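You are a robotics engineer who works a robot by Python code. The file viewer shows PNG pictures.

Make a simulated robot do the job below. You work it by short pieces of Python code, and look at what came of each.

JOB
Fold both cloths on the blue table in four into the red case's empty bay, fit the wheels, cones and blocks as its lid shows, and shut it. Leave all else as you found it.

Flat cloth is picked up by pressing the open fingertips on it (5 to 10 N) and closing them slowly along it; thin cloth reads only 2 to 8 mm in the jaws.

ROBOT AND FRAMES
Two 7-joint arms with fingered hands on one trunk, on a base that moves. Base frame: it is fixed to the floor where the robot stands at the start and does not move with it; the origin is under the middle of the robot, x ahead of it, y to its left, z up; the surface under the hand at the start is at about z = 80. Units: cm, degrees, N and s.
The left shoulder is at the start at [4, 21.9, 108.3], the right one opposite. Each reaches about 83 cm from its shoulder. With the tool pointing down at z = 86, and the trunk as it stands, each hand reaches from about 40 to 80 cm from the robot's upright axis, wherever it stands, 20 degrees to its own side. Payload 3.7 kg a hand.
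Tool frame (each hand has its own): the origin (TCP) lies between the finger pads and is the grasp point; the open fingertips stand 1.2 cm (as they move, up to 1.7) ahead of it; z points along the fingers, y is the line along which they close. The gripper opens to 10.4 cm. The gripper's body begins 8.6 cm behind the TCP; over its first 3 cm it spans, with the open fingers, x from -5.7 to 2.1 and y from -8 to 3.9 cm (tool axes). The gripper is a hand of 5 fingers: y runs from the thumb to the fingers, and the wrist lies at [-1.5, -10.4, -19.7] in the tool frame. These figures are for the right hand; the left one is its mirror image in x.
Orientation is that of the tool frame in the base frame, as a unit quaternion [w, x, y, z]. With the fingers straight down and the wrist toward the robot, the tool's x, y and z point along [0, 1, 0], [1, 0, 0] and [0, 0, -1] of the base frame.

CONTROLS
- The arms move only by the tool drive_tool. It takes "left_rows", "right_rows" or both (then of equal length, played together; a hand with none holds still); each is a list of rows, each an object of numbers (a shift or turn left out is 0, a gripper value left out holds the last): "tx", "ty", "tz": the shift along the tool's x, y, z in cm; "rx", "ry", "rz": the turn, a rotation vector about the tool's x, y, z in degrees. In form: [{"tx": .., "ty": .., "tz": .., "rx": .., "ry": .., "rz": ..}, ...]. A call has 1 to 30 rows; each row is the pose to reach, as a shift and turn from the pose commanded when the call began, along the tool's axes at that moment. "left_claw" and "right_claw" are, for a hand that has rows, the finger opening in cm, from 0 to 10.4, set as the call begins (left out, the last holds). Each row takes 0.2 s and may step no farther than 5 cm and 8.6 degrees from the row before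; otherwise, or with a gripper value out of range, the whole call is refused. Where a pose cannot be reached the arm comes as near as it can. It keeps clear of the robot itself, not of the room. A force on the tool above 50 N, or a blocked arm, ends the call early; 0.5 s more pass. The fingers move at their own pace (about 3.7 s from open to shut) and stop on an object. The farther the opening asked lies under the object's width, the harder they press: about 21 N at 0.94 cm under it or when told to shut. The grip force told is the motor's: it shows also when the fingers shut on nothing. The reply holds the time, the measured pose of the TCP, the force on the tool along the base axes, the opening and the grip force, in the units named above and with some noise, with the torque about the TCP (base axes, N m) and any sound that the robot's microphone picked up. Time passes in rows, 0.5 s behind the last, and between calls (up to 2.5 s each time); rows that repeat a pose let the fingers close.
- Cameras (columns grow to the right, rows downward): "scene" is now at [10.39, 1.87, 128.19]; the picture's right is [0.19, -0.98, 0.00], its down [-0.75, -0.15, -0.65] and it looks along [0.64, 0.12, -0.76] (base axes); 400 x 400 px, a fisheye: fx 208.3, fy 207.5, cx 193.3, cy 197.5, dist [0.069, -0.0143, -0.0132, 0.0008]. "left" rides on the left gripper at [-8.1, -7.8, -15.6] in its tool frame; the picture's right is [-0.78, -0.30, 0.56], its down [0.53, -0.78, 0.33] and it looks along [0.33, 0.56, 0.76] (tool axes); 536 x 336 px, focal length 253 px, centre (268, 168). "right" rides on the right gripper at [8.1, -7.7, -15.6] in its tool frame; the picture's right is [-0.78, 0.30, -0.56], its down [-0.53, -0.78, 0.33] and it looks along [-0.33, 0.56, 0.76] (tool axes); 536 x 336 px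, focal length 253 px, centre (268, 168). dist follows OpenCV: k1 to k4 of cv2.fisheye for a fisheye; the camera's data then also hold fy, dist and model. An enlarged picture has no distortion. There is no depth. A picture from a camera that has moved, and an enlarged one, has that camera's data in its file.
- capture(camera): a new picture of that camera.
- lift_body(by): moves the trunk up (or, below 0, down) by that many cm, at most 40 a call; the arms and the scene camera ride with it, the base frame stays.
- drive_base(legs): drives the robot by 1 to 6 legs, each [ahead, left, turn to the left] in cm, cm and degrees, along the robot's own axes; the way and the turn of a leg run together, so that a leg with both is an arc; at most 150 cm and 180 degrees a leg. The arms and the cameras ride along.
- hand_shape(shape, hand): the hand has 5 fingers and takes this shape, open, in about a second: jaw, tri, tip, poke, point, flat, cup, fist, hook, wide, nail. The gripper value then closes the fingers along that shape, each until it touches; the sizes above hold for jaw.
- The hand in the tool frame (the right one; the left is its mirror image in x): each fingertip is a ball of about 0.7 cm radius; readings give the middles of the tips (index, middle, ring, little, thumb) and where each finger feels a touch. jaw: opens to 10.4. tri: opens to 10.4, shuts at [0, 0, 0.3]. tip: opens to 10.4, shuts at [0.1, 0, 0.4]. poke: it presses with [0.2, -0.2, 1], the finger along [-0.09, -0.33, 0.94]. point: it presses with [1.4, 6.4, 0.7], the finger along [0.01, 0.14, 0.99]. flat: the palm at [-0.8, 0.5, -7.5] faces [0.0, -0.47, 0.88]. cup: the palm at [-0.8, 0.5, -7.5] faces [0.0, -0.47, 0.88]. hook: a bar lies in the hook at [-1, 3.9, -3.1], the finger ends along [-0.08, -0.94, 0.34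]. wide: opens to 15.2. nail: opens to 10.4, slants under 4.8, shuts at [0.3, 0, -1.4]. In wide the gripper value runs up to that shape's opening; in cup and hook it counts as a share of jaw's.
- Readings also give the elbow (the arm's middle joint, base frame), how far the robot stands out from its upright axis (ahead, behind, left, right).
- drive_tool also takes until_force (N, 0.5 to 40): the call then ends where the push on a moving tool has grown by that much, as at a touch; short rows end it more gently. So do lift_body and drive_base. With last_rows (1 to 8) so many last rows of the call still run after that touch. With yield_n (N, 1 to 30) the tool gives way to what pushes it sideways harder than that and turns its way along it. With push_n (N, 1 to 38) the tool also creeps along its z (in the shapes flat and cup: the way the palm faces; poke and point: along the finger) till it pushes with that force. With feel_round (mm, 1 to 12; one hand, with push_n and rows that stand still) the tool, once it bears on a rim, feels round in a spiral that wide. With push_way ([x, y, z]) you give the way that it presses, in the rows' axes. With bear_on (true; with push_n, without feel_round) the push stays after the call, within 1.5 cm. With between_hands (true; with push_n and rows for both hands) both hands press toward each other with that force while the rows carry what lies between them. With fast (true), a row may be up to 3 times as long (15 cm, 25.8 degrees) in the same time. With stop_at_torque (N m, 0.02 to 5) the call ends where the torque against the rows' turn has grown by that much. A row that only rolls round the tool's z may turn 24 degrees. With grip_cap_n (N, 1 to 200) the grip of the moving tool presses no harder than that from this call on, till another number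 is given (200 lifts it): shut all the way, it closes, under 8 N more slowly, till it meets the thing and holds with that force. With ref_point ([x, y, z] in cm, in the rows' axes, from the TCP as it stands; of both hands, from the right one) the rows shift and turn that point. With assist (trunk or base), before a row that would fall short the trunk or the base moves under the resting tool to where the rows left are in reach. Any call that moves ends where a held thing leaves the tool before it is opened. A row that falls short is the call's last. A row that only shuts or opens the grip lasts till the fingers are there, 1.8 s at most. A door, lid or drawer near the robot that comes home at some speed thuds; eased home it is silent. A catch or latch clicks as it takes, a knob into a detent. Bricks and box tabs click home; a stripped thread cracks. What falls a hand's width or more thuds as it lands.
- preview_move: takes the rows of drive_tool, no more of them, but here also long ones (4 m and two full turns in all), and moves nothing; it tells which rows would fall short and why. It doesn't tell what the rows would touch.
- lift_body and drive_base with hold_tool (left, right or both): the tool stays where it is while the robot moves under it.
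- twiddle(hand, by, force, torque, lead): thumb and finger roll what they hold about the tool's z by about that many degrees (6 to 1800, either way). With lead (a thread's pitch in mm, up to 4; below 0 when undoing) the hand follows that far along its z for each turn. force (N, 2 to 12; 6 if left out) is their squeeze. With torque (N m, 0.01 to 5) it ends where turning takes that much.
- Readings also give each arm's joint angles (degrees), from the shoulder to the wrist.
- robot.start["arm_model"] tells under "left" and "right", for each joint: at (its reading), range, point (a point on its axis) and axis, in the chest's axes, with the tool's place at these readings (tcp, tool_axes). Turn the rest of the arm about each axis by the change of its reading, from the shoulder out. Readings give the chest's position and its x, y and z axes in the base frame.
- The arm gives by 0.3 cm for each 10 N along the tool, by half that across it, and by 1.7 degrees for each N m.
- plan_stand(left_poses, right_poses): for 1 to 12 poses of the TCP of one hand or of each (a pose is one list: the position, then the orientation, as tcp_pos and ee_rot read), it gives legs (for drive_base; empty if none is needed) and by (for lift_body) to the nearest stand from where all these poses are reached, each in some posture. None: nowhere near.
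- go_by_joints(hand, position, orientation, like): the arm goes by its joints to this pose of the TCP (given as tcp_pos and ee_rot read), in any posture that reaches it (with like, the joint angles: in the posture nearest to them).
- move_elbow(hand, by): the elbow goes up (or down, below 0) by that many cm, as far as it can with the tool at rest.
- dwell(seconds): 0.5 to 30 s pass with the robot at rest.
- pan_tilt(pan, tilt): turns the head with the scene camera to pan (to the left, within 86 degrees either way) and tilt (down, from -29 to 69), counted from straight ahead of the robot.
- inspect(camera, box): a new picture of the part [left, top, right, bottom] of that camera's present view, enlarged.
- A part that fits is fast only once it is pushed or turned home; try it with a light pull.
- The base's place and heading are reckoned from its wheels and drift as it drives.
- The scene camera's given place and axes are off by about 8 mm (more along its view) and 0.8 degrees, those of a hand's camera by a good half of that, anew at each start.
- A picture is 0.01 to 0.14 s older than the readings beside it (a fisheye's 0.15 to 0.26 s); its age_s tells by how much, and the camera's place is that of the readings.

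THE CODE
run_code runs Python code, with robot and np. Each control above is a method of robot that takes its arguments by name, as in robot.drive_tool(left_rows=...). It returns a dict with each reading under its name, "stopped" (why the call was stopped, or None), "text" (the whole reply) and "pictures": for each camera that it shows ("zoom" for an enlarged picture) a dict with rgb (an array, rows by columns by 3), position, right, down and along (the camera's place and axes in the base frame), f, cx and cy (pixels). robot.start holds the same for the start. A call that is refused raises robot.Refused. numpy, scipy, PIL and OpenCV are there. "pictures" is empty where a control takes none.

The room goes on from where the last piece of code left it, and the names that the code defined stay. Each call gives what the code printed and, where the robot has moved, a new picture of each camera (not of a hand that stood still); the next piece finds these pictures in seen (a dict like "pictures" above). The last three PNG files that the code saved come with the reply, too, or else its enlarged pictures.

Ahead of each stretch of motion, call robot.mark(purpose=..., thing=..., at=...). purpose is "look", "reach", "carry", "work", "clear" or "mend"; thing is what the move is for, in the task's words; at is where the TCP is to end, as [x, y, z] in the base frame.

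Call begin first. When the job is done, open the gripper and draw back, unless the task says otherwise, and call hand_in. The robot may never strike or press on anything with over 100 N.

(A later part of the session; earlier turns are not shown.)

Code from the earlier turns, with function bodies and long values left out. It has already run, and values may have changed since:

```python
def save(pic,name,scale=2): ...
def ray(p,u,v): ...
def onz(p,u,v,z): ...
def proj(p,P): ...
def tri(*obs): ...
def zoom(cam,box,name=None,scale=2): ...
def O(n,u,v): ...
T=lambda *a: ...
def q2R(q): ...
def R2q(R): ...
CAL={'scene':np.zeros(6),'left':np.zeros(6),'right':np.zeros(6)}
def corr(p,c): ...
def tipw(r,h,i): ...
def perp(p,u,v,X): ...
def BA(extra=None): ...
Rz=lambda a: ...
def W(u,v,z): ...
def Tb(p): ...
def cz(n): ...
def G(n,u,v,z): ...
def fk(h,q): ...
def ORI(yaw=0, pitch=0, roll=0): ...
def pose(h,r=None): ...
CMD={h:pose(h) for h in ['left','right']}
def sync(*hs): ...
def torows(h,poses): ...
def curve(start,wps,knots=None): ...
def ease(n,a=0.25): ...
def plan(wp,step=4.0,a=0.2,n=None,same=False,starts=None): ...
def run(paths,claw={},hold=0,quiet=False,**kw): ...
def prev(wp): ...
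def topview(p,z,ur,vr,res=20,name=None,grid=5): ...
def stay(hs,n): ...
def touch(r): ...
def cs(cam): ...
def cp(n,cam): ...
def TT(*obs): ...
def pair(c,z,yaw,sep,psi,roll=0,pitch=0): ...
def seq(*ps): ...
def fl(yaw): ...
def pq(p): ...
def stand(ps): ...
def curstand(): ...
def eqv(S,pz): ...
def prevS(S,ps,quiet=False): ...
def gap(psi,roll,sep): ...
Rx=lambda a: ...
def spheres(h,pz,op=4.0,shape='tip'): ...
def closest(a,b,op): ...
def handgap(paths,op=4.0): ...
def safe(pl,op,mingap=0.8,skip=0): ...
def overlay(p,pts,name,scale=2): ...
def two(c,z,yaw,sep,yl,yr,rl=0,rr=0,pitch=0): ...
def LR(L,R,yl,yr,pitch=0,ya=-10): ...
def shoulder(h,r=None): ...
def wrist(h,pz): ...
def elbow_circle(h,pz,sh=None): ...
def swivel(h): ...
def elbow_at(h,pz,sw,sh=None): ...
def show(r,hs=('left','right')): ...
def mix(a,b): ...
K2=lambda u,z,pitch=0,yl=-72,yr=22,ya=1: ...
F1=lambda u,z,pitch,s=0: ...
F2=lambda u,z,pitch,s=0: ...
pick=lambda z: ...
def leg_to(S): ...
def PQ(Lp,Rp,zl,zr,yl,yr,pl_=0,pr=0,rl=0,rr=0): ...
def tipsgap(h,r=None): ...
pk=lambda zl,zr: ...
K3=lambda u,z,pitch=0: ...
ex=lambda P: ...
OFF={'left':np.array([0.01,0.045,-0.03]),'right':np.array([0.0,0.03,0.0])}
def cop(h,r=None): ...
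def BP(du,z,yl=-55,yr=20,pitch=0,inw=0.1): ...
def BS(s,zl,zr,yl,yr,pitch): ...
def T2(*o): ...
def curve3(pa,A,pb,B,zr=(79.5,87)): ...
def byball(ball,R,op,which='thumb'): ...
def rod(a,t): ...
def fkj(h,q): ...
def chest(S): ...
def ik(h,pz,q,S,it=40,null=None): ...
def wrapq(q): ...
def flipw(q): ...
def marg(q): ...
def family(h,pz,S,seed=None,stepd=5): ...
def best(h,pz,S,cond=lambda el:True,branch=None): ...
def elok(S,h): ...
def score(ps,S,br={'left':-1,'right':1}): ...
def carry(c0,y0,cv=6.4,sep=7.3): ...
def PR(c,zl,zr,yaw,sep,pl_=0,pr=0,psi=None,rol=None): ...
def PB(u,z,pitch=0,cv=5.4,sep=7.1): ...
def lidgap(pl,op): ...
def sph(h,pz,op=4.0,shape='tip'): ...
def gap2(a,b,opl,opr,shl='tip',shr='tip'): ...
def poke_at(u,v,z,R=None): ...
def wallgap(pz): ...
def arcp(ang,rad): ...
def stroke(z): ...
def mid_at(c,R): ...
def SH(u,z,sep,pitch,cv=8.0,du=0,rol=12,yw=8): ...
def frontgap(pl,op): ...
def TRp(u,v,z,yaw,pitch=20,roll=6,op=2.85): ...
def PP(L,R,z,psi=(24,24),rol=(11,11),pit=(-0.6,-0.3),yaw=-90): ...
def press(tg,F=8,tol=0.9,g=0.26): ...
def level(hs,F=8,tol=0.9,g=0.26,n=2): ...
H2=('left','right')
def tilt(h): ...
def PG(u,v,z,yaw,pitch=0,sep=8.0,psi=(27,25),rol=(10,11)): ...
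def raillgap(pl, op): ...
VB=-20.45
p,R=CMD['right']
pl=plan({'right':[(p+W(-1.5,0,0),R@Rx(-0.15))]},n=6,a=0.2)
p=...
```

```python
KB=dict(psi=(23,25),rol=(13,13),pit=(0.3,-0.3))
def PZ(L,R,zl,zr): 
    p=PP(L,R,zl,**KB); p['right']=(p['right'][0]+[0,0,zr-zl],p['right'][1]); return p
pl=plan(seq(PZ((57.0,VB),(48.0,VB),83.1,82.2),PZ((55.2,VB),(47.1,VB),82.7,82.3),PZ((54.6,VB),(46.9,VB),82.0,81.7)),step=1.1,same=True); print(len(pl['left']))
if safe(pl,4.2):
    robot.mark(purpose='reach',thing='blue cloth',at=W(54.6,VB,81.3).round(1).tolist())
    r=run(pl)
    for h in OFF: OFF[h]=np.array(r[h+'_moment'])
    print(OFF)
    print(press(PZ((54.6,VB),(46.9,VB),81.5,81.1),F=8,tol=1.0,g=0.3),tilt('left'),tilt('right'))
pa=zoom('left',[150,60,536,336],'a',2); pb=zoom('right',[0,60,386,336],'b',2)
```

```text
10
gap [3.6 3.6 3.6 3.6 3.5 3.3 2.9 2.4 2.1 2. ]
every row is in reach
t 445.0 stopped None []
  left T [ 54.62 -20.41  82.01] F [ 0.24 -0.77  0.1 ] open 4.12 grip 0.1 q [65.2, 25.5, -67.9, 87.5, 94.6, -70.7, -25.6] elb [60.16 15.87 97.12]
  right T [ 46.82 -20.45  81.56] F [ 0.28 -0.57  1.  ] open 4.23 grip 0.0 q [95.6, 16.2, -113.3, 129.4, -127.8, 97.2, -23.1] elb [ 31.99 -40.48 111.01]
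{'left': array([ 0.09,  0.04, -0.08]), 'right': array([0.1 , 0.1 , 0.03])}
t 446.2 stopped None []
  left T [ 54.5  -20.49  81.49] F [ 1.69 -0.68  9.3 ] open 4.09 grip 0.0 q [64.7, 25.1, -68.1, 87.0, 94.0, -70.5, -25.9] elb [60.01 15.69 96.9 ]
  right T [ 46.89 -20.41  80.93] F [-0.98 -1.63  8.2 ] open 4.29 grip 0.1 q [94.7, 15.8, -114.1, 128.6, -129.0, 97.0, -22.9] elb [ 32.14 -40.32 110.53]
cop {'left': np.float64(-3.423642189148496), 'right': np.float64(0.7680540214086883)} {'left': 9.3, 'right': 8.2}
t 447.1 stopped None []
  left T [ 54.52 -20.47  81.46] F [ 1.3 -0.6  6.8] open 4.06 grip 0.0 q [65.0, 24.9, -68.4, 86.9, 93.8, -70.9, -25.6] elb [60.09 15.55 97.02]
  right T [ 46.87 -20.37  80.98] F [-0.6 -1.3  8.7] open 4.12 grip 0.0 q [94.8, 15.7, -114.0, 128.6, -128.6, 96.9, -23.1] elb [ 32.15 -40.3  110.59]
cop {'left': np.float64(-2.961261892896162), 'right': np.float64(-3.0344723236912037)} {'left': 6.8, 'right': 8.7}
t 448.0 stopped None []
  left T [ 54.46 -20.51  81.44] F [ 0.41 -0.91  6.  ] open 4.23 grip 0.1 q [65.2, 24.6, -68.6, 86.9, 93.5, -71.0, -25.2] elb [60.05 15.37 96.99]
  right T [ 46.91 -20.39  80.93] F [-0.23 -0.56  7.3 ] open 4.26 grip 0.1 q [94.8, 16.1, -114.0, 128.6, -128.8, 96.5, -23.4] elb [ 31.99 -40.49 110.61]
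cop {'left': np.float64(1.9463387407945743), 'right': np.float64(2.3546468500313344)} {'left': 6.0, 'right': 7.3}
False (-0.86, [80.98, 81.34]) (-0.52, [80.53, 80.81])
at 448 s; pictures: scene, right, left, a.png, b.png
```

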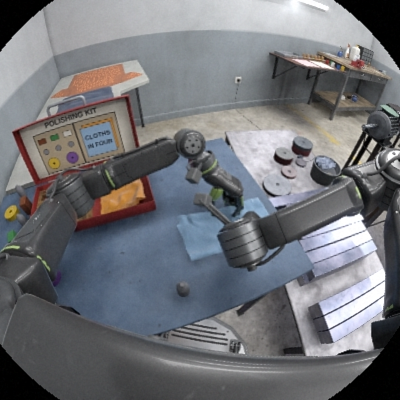

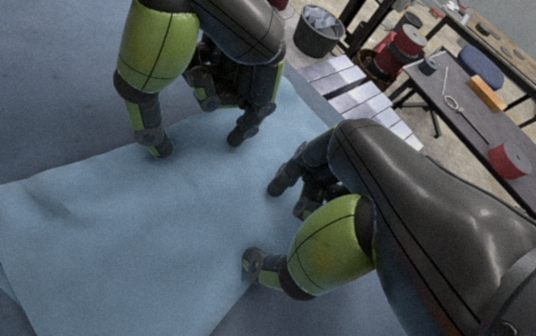

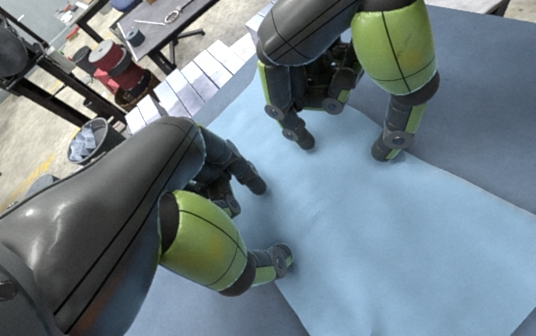

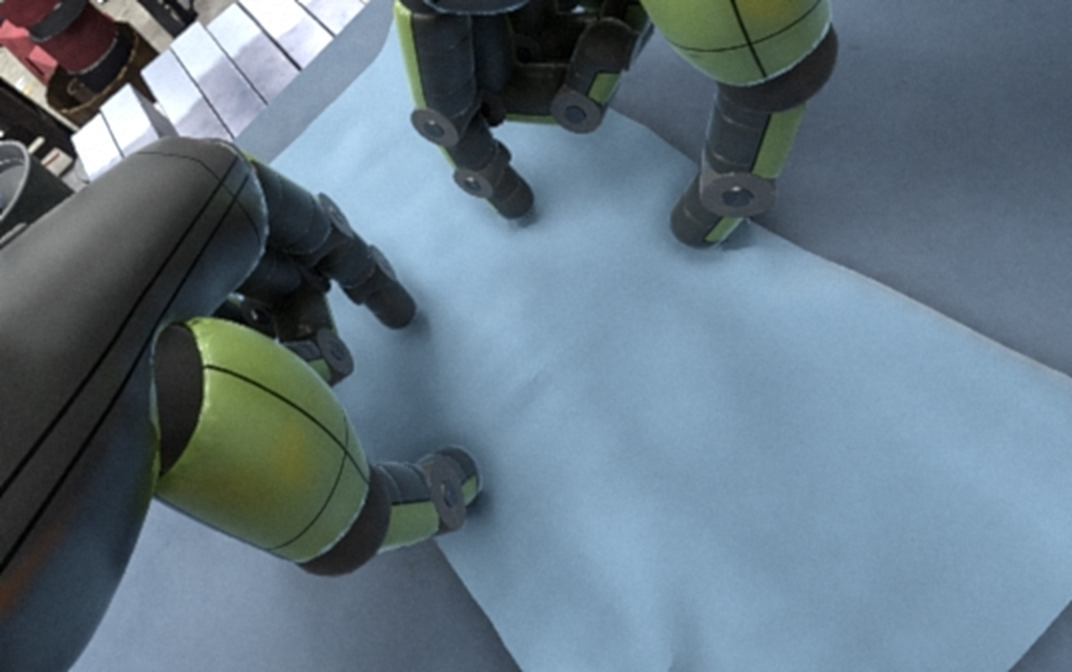

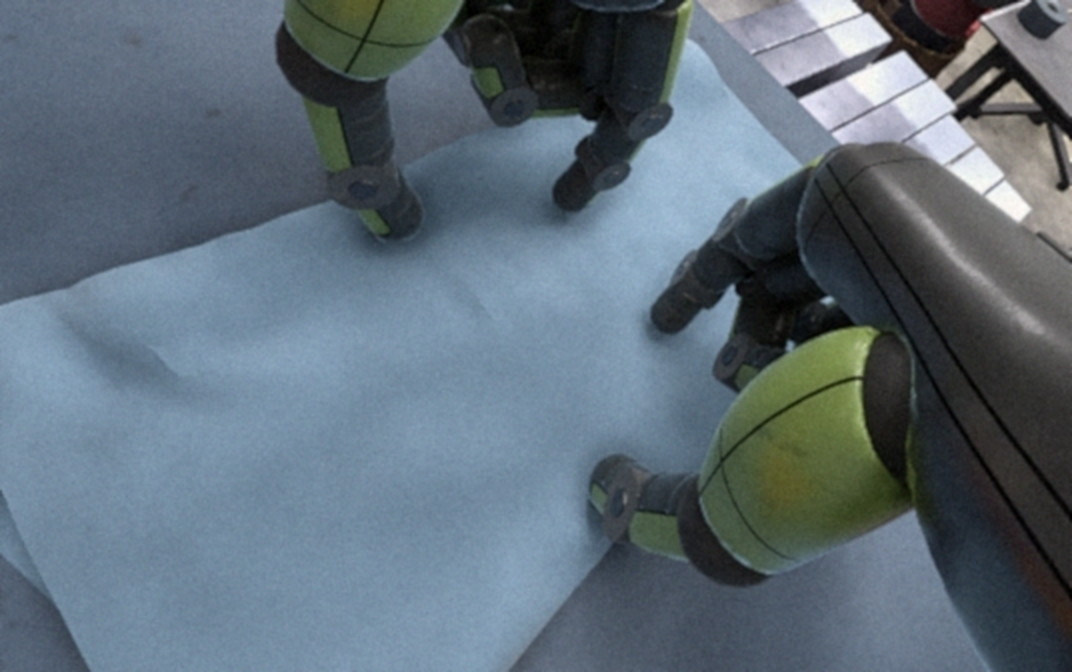

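```python
robot.mark(purpose='work',thing='blue cloth',at=CMD['left'][0].round(1).tolist())
r=run({'left':[(CMD['left'][0],CMD['left'][1]@Rx(-0.25))]*2,'right':[(CMD['right'][0],CMD['right'][1]@Rx(-0.25))]*2},push_n=9)
c={h:cop(h)[1] for h in H2}; print(c,tilt('left'),tilt('right'))
if max(abs(x) for x in c.values())<1.7:
    r=run(stay(H2,5),claw={'left':2.0,'right':2.0},push_n=9); print({h:cop(h) for h in H2})
pa=zoom('left',[150,60,536,336],'a',2); pb=zoom('right',[0,60,386,336],'b',2)
```

```text
t 448.8 stopped None []
  left T [ 54.45 -20.52  81.44] F [ 0.89 -0.61  9.4 ] open 4.23 grip 0.1 q [65.3, 24.5, -68.7, 86.8, 93.4, -71.1, -25.1] elb [60.04 15.37 97.1 ]
  right T [ 46.91 -20.41  80.9 ] F [-1.17  0.26  8.4 ] open 4.38 grip 0.0 q [94.8, 16.1, -114.1, 128.5, -128.9, 96.4, -23.5] elb [ 32.02 -40.4  110.59]
{'left': np.float64(-2.027170007587242), 'right': np.float64(1.4391332475455154)} (-0.99, [81.12, 81.19]) (-0.51, [80.56, 80.62])
at 449 s; pictures: scene, a.png, b.png
```

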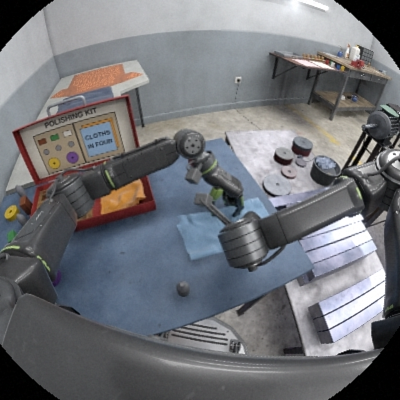

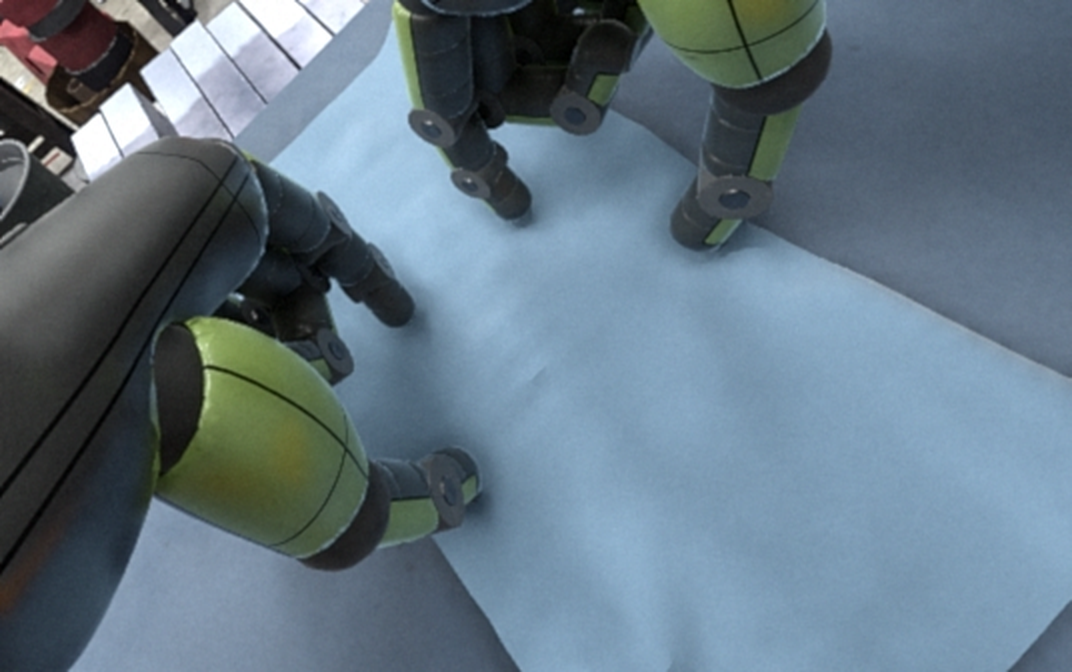

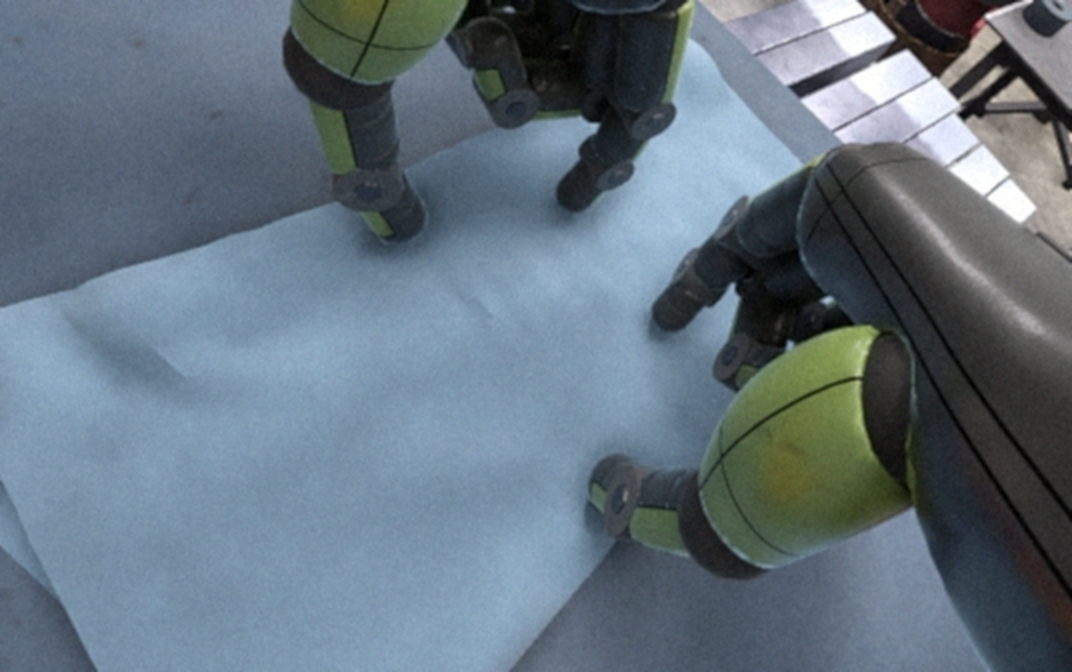

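```python
r=run({'left':[(CMD['left'][0],CMD['left'][1]@Rx(0.12))]*5,'right':[(CMD['right'][0],CMD['right'][1]@Rx(-0.12))]*5},claw={'left':2.2,'right':2.2},push_n=9); print({h:cop(h) for h in H2})
pa=zoom('left',[150,60,536,336],'a',2); pb=zoom('right',[0,60,386,336],'b',2)
pc=zoom('scene',[160,190,260,270],'c',2)
C=topview(cz('c'),80.4,(42,64),(-38,-2),res=28,name='tc',grid=2)
```

```text
t 450.3 stopped None []
  left T [ 54.37 -20.5   81.23] F [-0.09 -1.31  4.5 ] open 1.77 grip 2.3 q [65.1, 24.6, -68.8, 86.8, 93.3, -71.0, -25.1] elb [60.06 15.37 97.  ]
  right T [ 47.02 -20.36  80.73] F [-0.13 -0.59 10.8 ] open 1.42 grip 1.4 q [94.5, 15.7, -114.3, 128.3, -129.3, 96.5, -23.2] elb [ 32.15 -40.3  110.39]
{'left': array([-0.92, -1.3 ]), 'right': array([-0.06,  0.22])}
at 451 s; pictures: scene, right, left, b.png, c.png, tc.png
```

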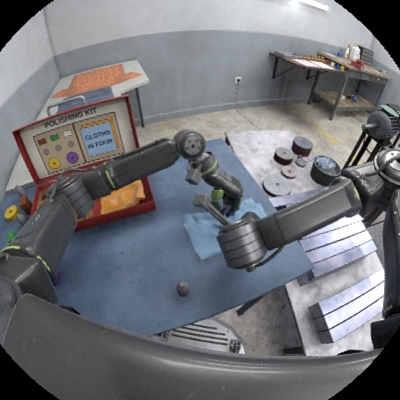

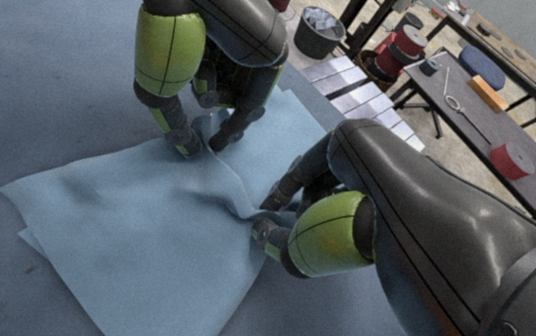

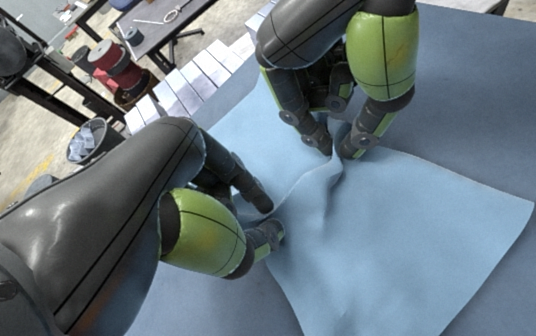

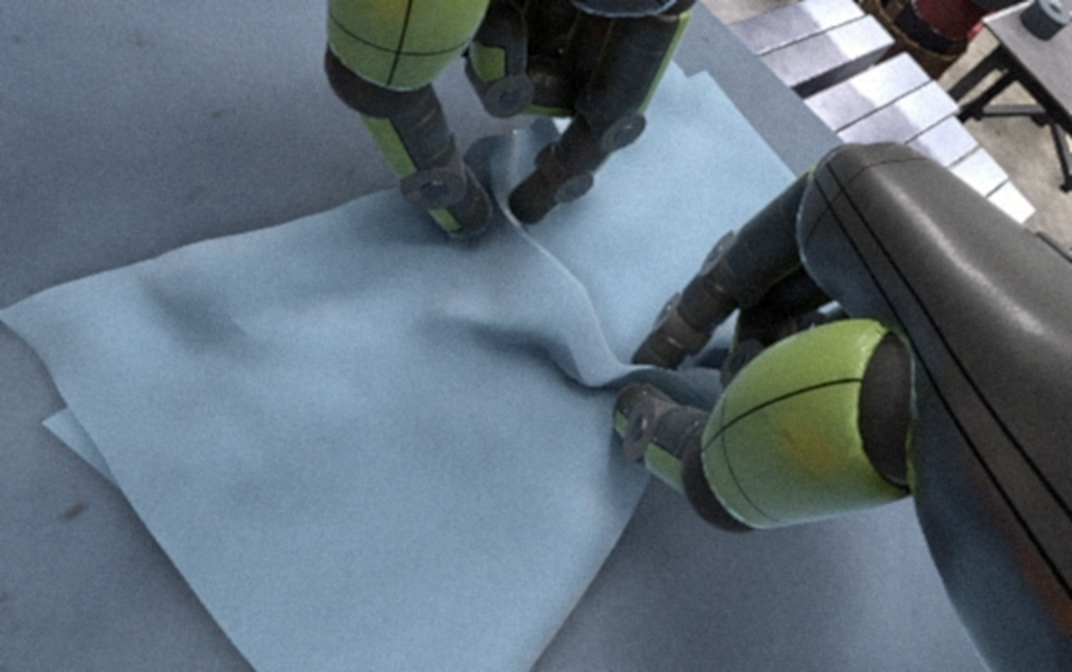

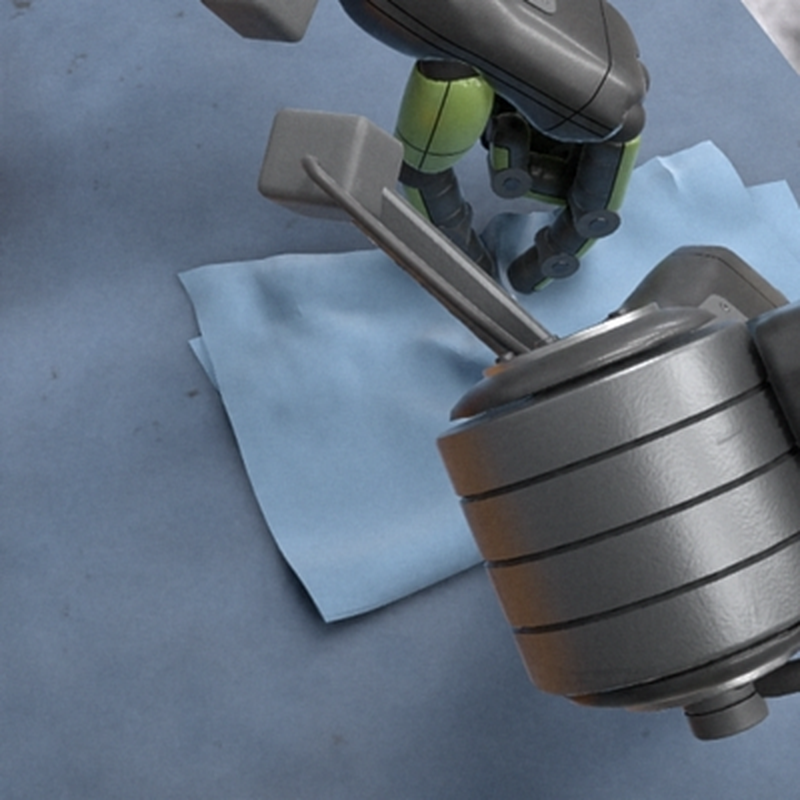

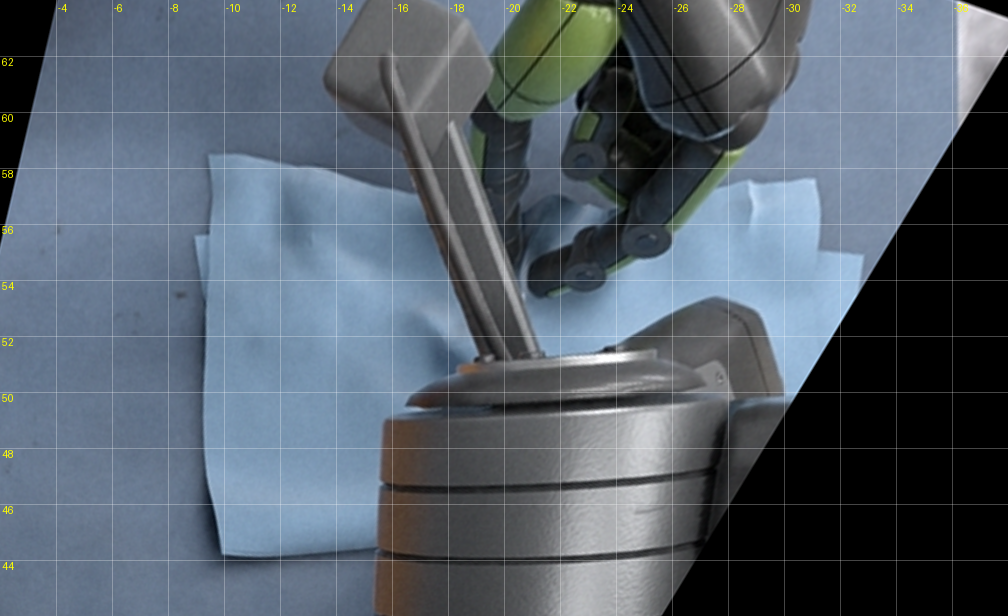

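```python
r=run(stay(H2,5),claw={'left':0,'right':0},push_n=8,grip_cap_n=14)
print([tipsgap(h) for h in H2],[r[h+'_fingertips'][0::4] for h in H2])
pb=zoom('right',[160,95,250,170],'b',2); pa=zoom('left',[220,180,310,250],'a',2); pb2=zoom('left',[285,105,375,175],'d',2)
```

```text
t 452.4 stopped None []
  left T [ 54.42 -20.52  81.23] F [ 1.3 -0.6  6.9] open 1.19 grip 14.1 q [65.1, 24.6, -68.7, 86.8, 93.3, -71.0, -25.2] elb [60.06 15.37 97.  ]
  right T [ 46.92 -20.42  80.76] F [-1.77 -1.04  8.3 ] open 0.84 grip 14.1 q [94.6, 15.9, -114.2, 128.4, -129.1, 96.5, -23.3] elb [ 32.12 -40.41 110.5 ]
[1.47, 1.57] [[[-0.42, 0.62, 0.22], [-0.14, -0.82, 0.08]], [[0.41, 0.71, 0.27], [0.23, -0.84, 0.14]]]
at 453 s; pictures: scene, right, left, b.png, a.png, d.png
```

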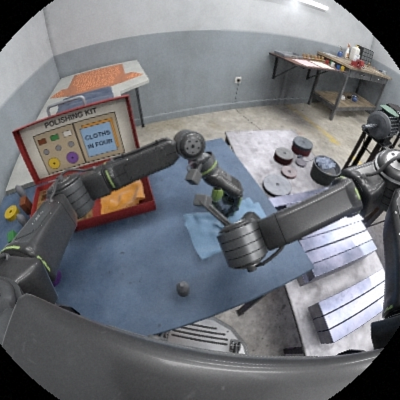

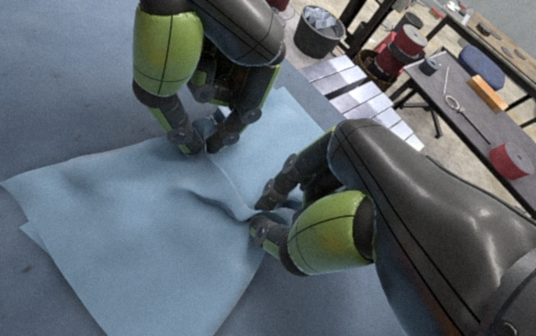

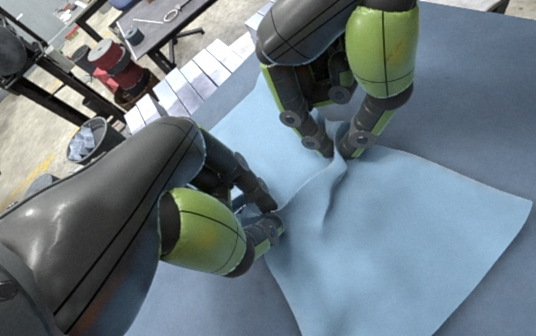

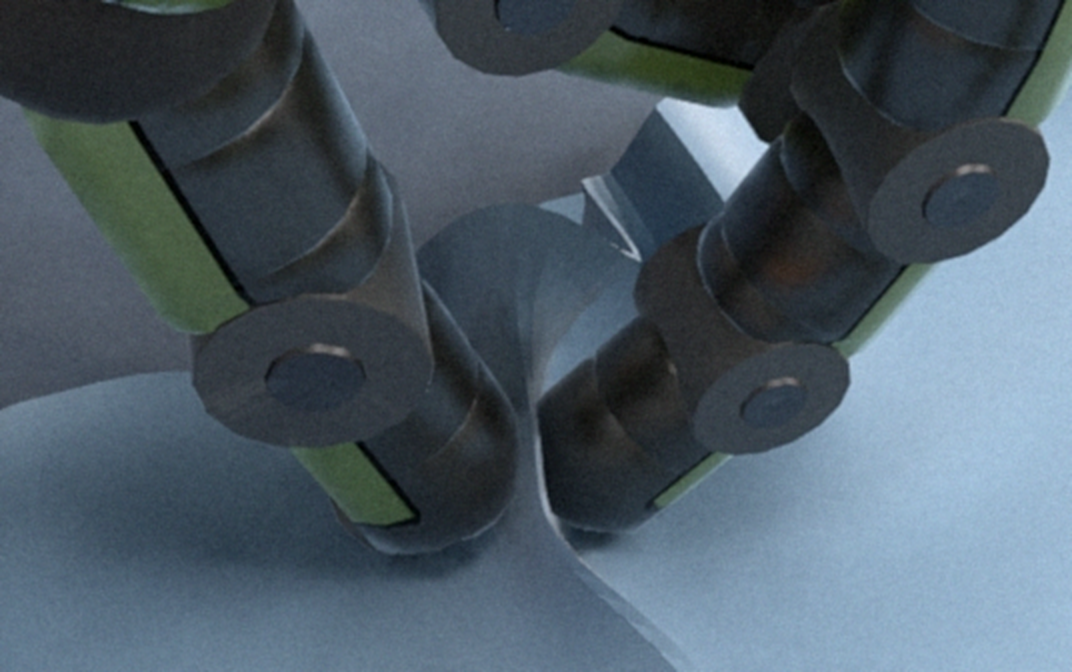

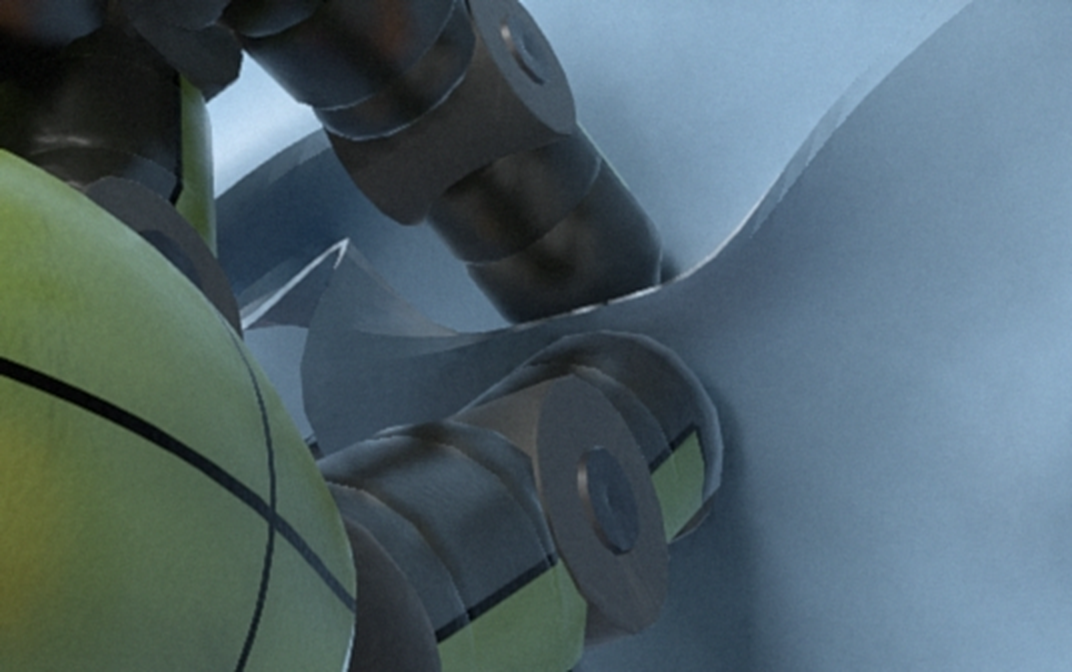

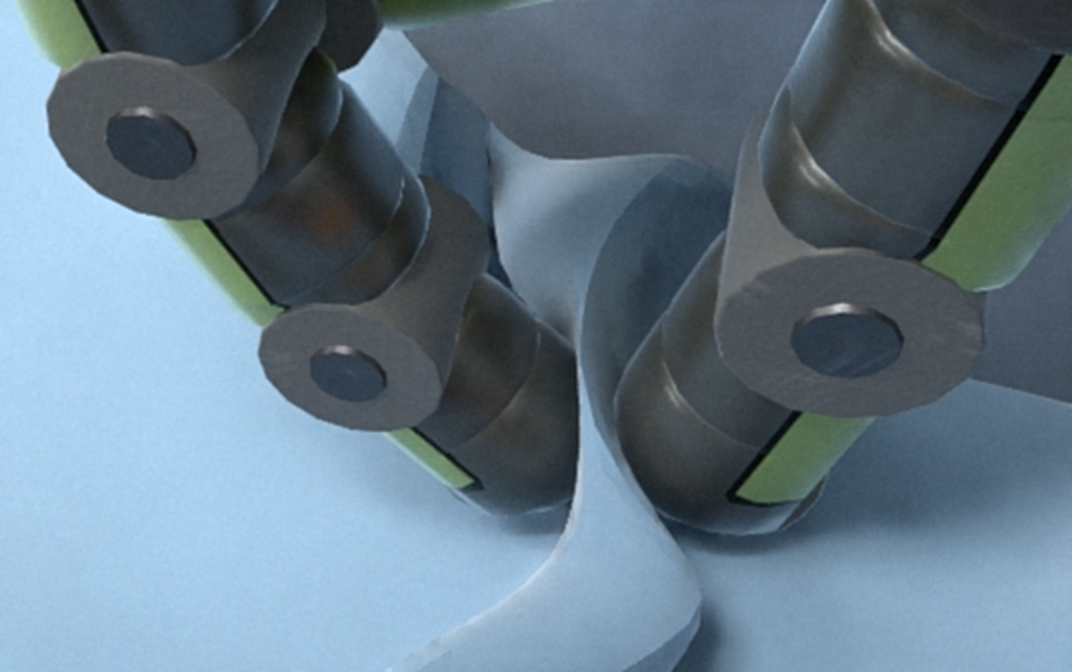

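```python
P0={h:pose(h) for h in H2}
pl=plan({h:[(P0[h][0]+[0,0,5.5],P0[h][1])] for h in H2},step=1.3)
robot.mark(purpose='carry',thing='blue cloth',at=pl['left'][-1][0].round(1).tolist())
r=run(pl,grip_cap_n=16); print([tipsgap(h) for h in H2])
pa=zoom('left',[150,60,536,336],'a',2); pb=zoom('right',[0,60,386,336],'b',2)
pc=zoom('scene',[170,185,280,275],'c',2)
```

```text
t 454.2 stopped None []
  left T [ 54.45 -20.37  86.28] F [ 0.02 -0.82  0.1 ] open 0.72 grip 16.4 q [69.5, 24.8, -66.2, 89.1, 95.6, -75.5, -20.9] elb [60.82 15.08 99.2 ]
  right T [ 46.94 -20.4   86.04] F [ 0.42 -0.4   0.5 ] open 0.43 grip 7.5 q [100.6, 17.7, -107.4, 130.9, -120.3, 98.8, -26.3] elb [ 31.21 -40.81 113.9 ]
[1.45, 1.37]
at 454 s; pictures: scene, right, left, a.png, b.png, c.png
```

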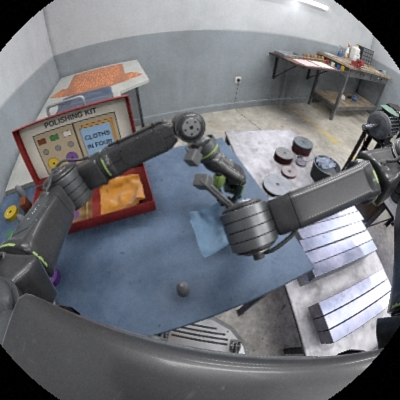

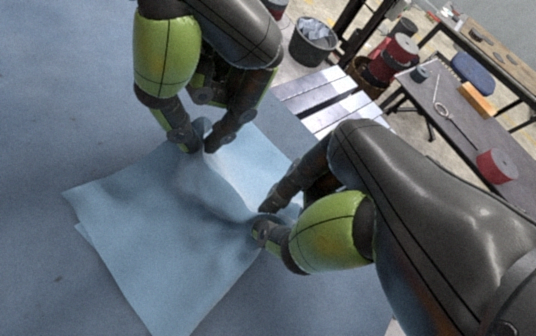

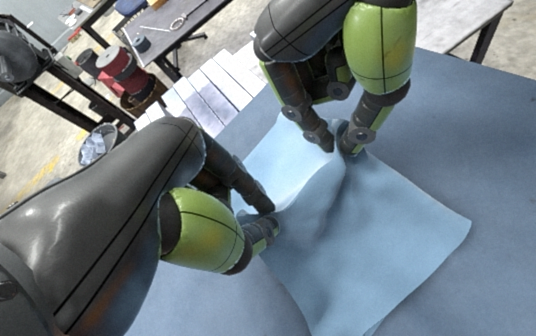

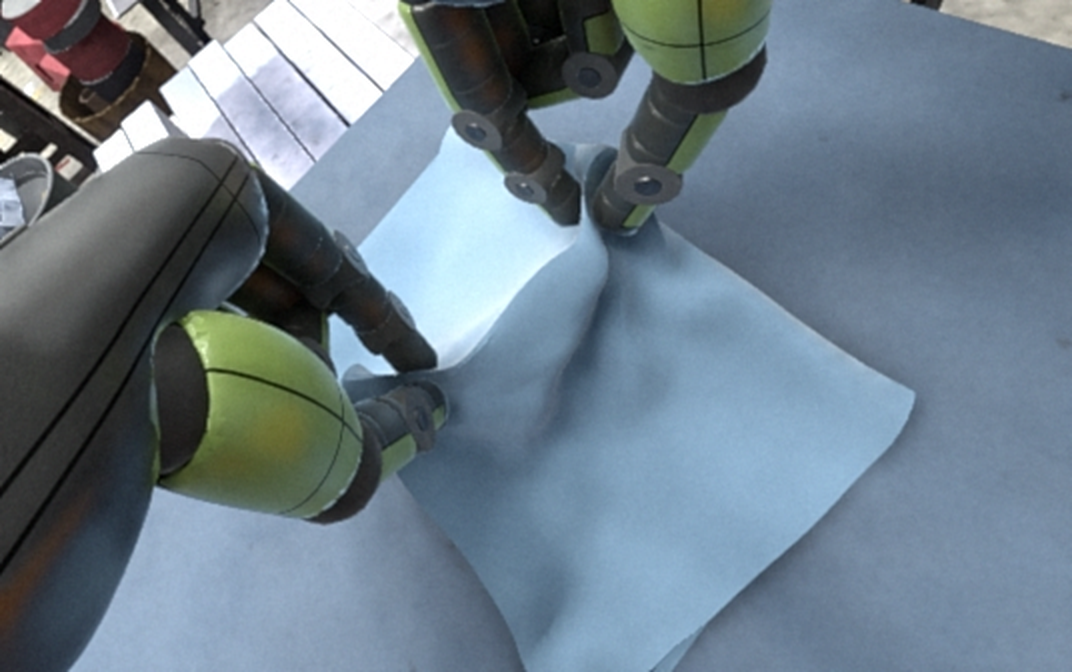

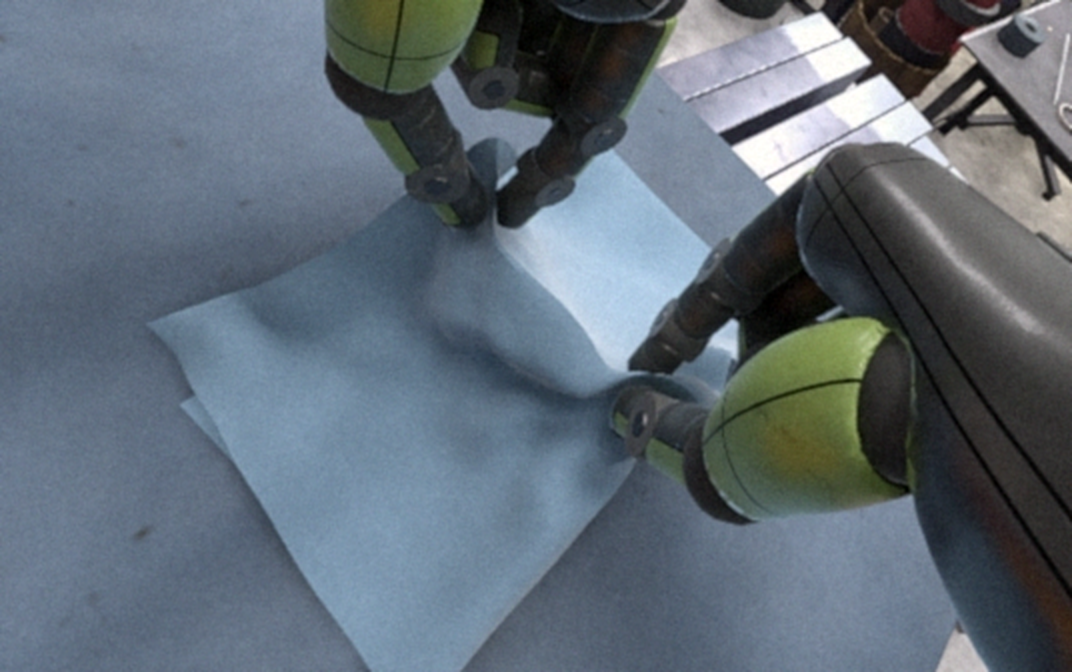

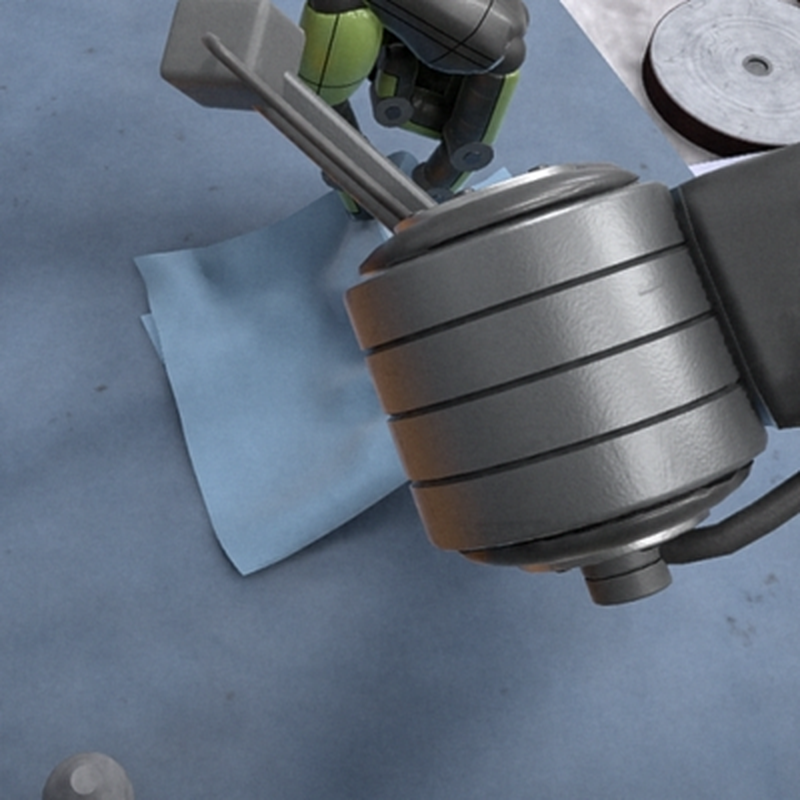

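```python
print('TL',G('b',148,325,80.4),G('c',135,258,80.4)); print('BL',G('b',181,404,80.3),G('c',140,317,80.3)); print('FL',G('a',913,395,80.5),G('c',245,574,80.4))
pb=zoom('right',[160,95,250,170],'b',2); pa=zoom('left',[215,180,305,260],'a',2); pb2=zoom('left',[285,105,375,175],'d',2)
```

```text
TL [ 58.92 -11.97  80.4 ] [ 58.98 -11.65  80.4 ]
BL [ 56.22 -11.36  80.3 ] [ 56.19 -10.93  80.3 ]
FL [ 44.58 -11.03  80.5 ] [ 44.55 -10.99  80.4 ]
at 454 s; pictures: b.png, a.png, d.png
```

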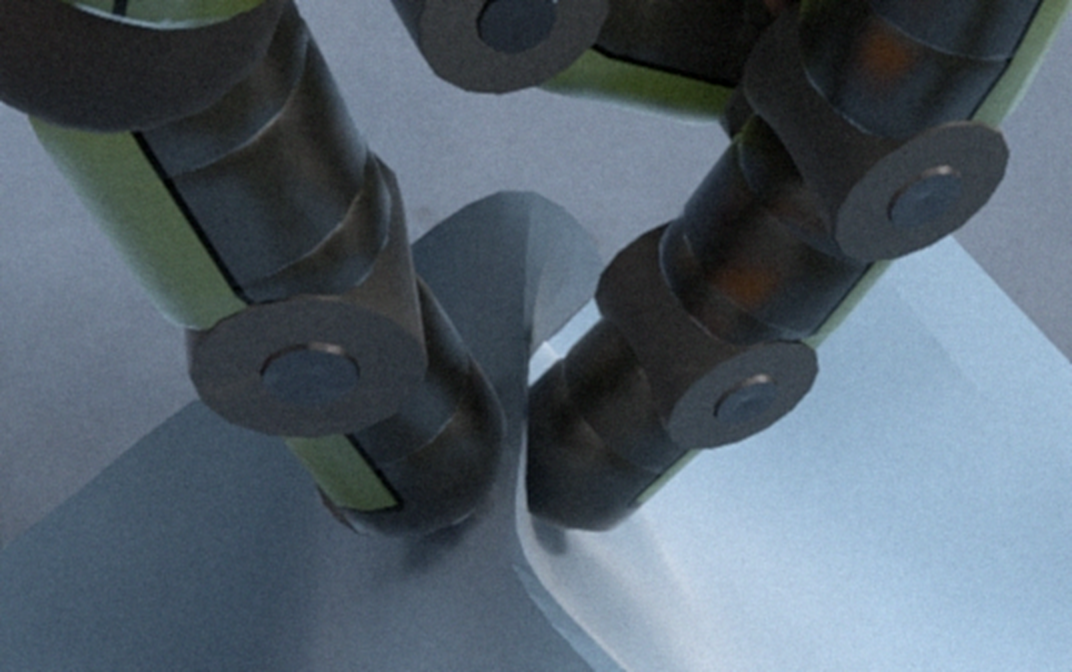

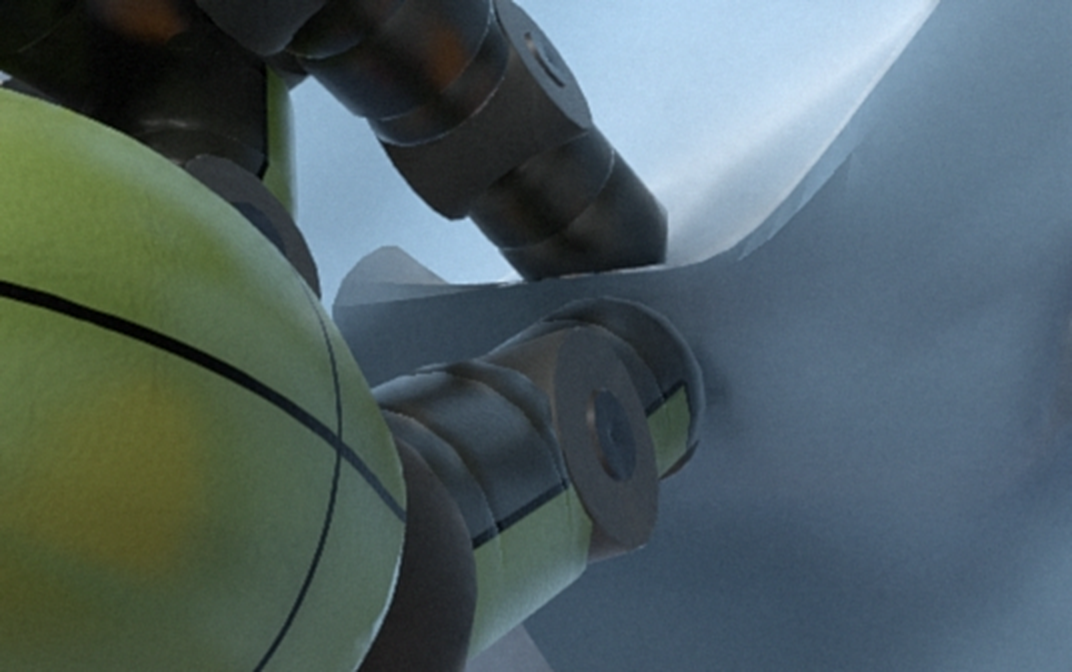

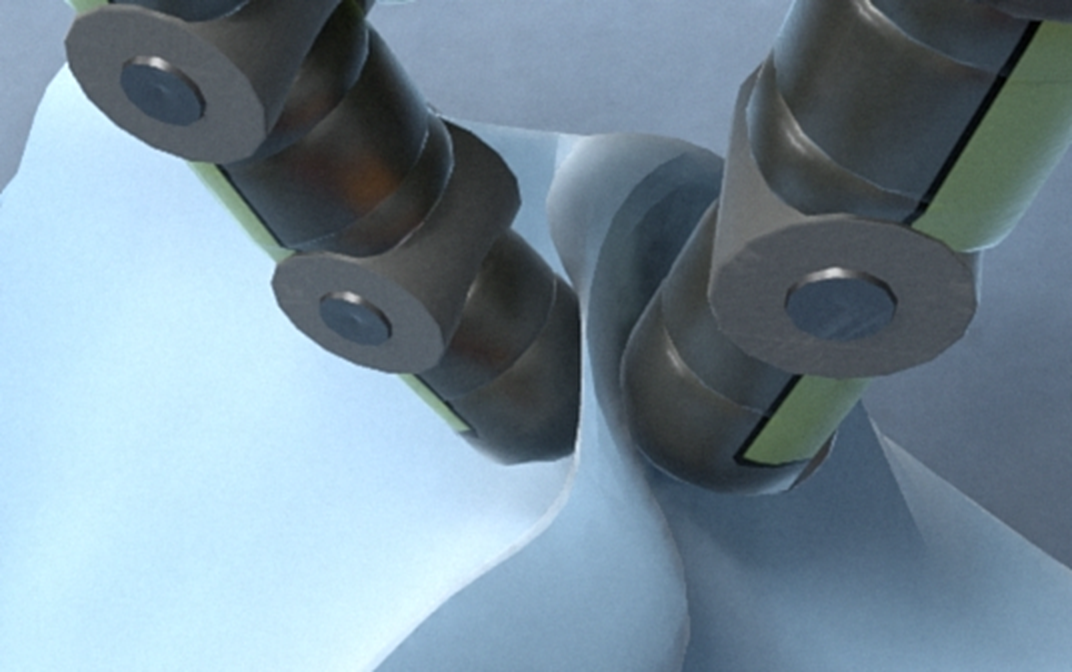

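```python
print('BR edge',G('b',950,237,80.3),G('b',1070,362,80.3),' top edge',G('b',900,285,80.4),G('b',975,390,80.4))
pb=zoom('right',[200,100,300,175],'b',2); pc=zoom('scene',[222,192,262,222],'c',2); pa=zoom('left',[225,115,325,205],'a',2)
```

```text
BR edge [ 55.85 -30.27  80.3 ] [ 53.58 -30.3   80.3 ]  top edge [ 55.62 -29.07  80.4 ] [ 53.96 -28.81  80.4 ]
at 454 s; pictures: b.png, c.png, a.png
```

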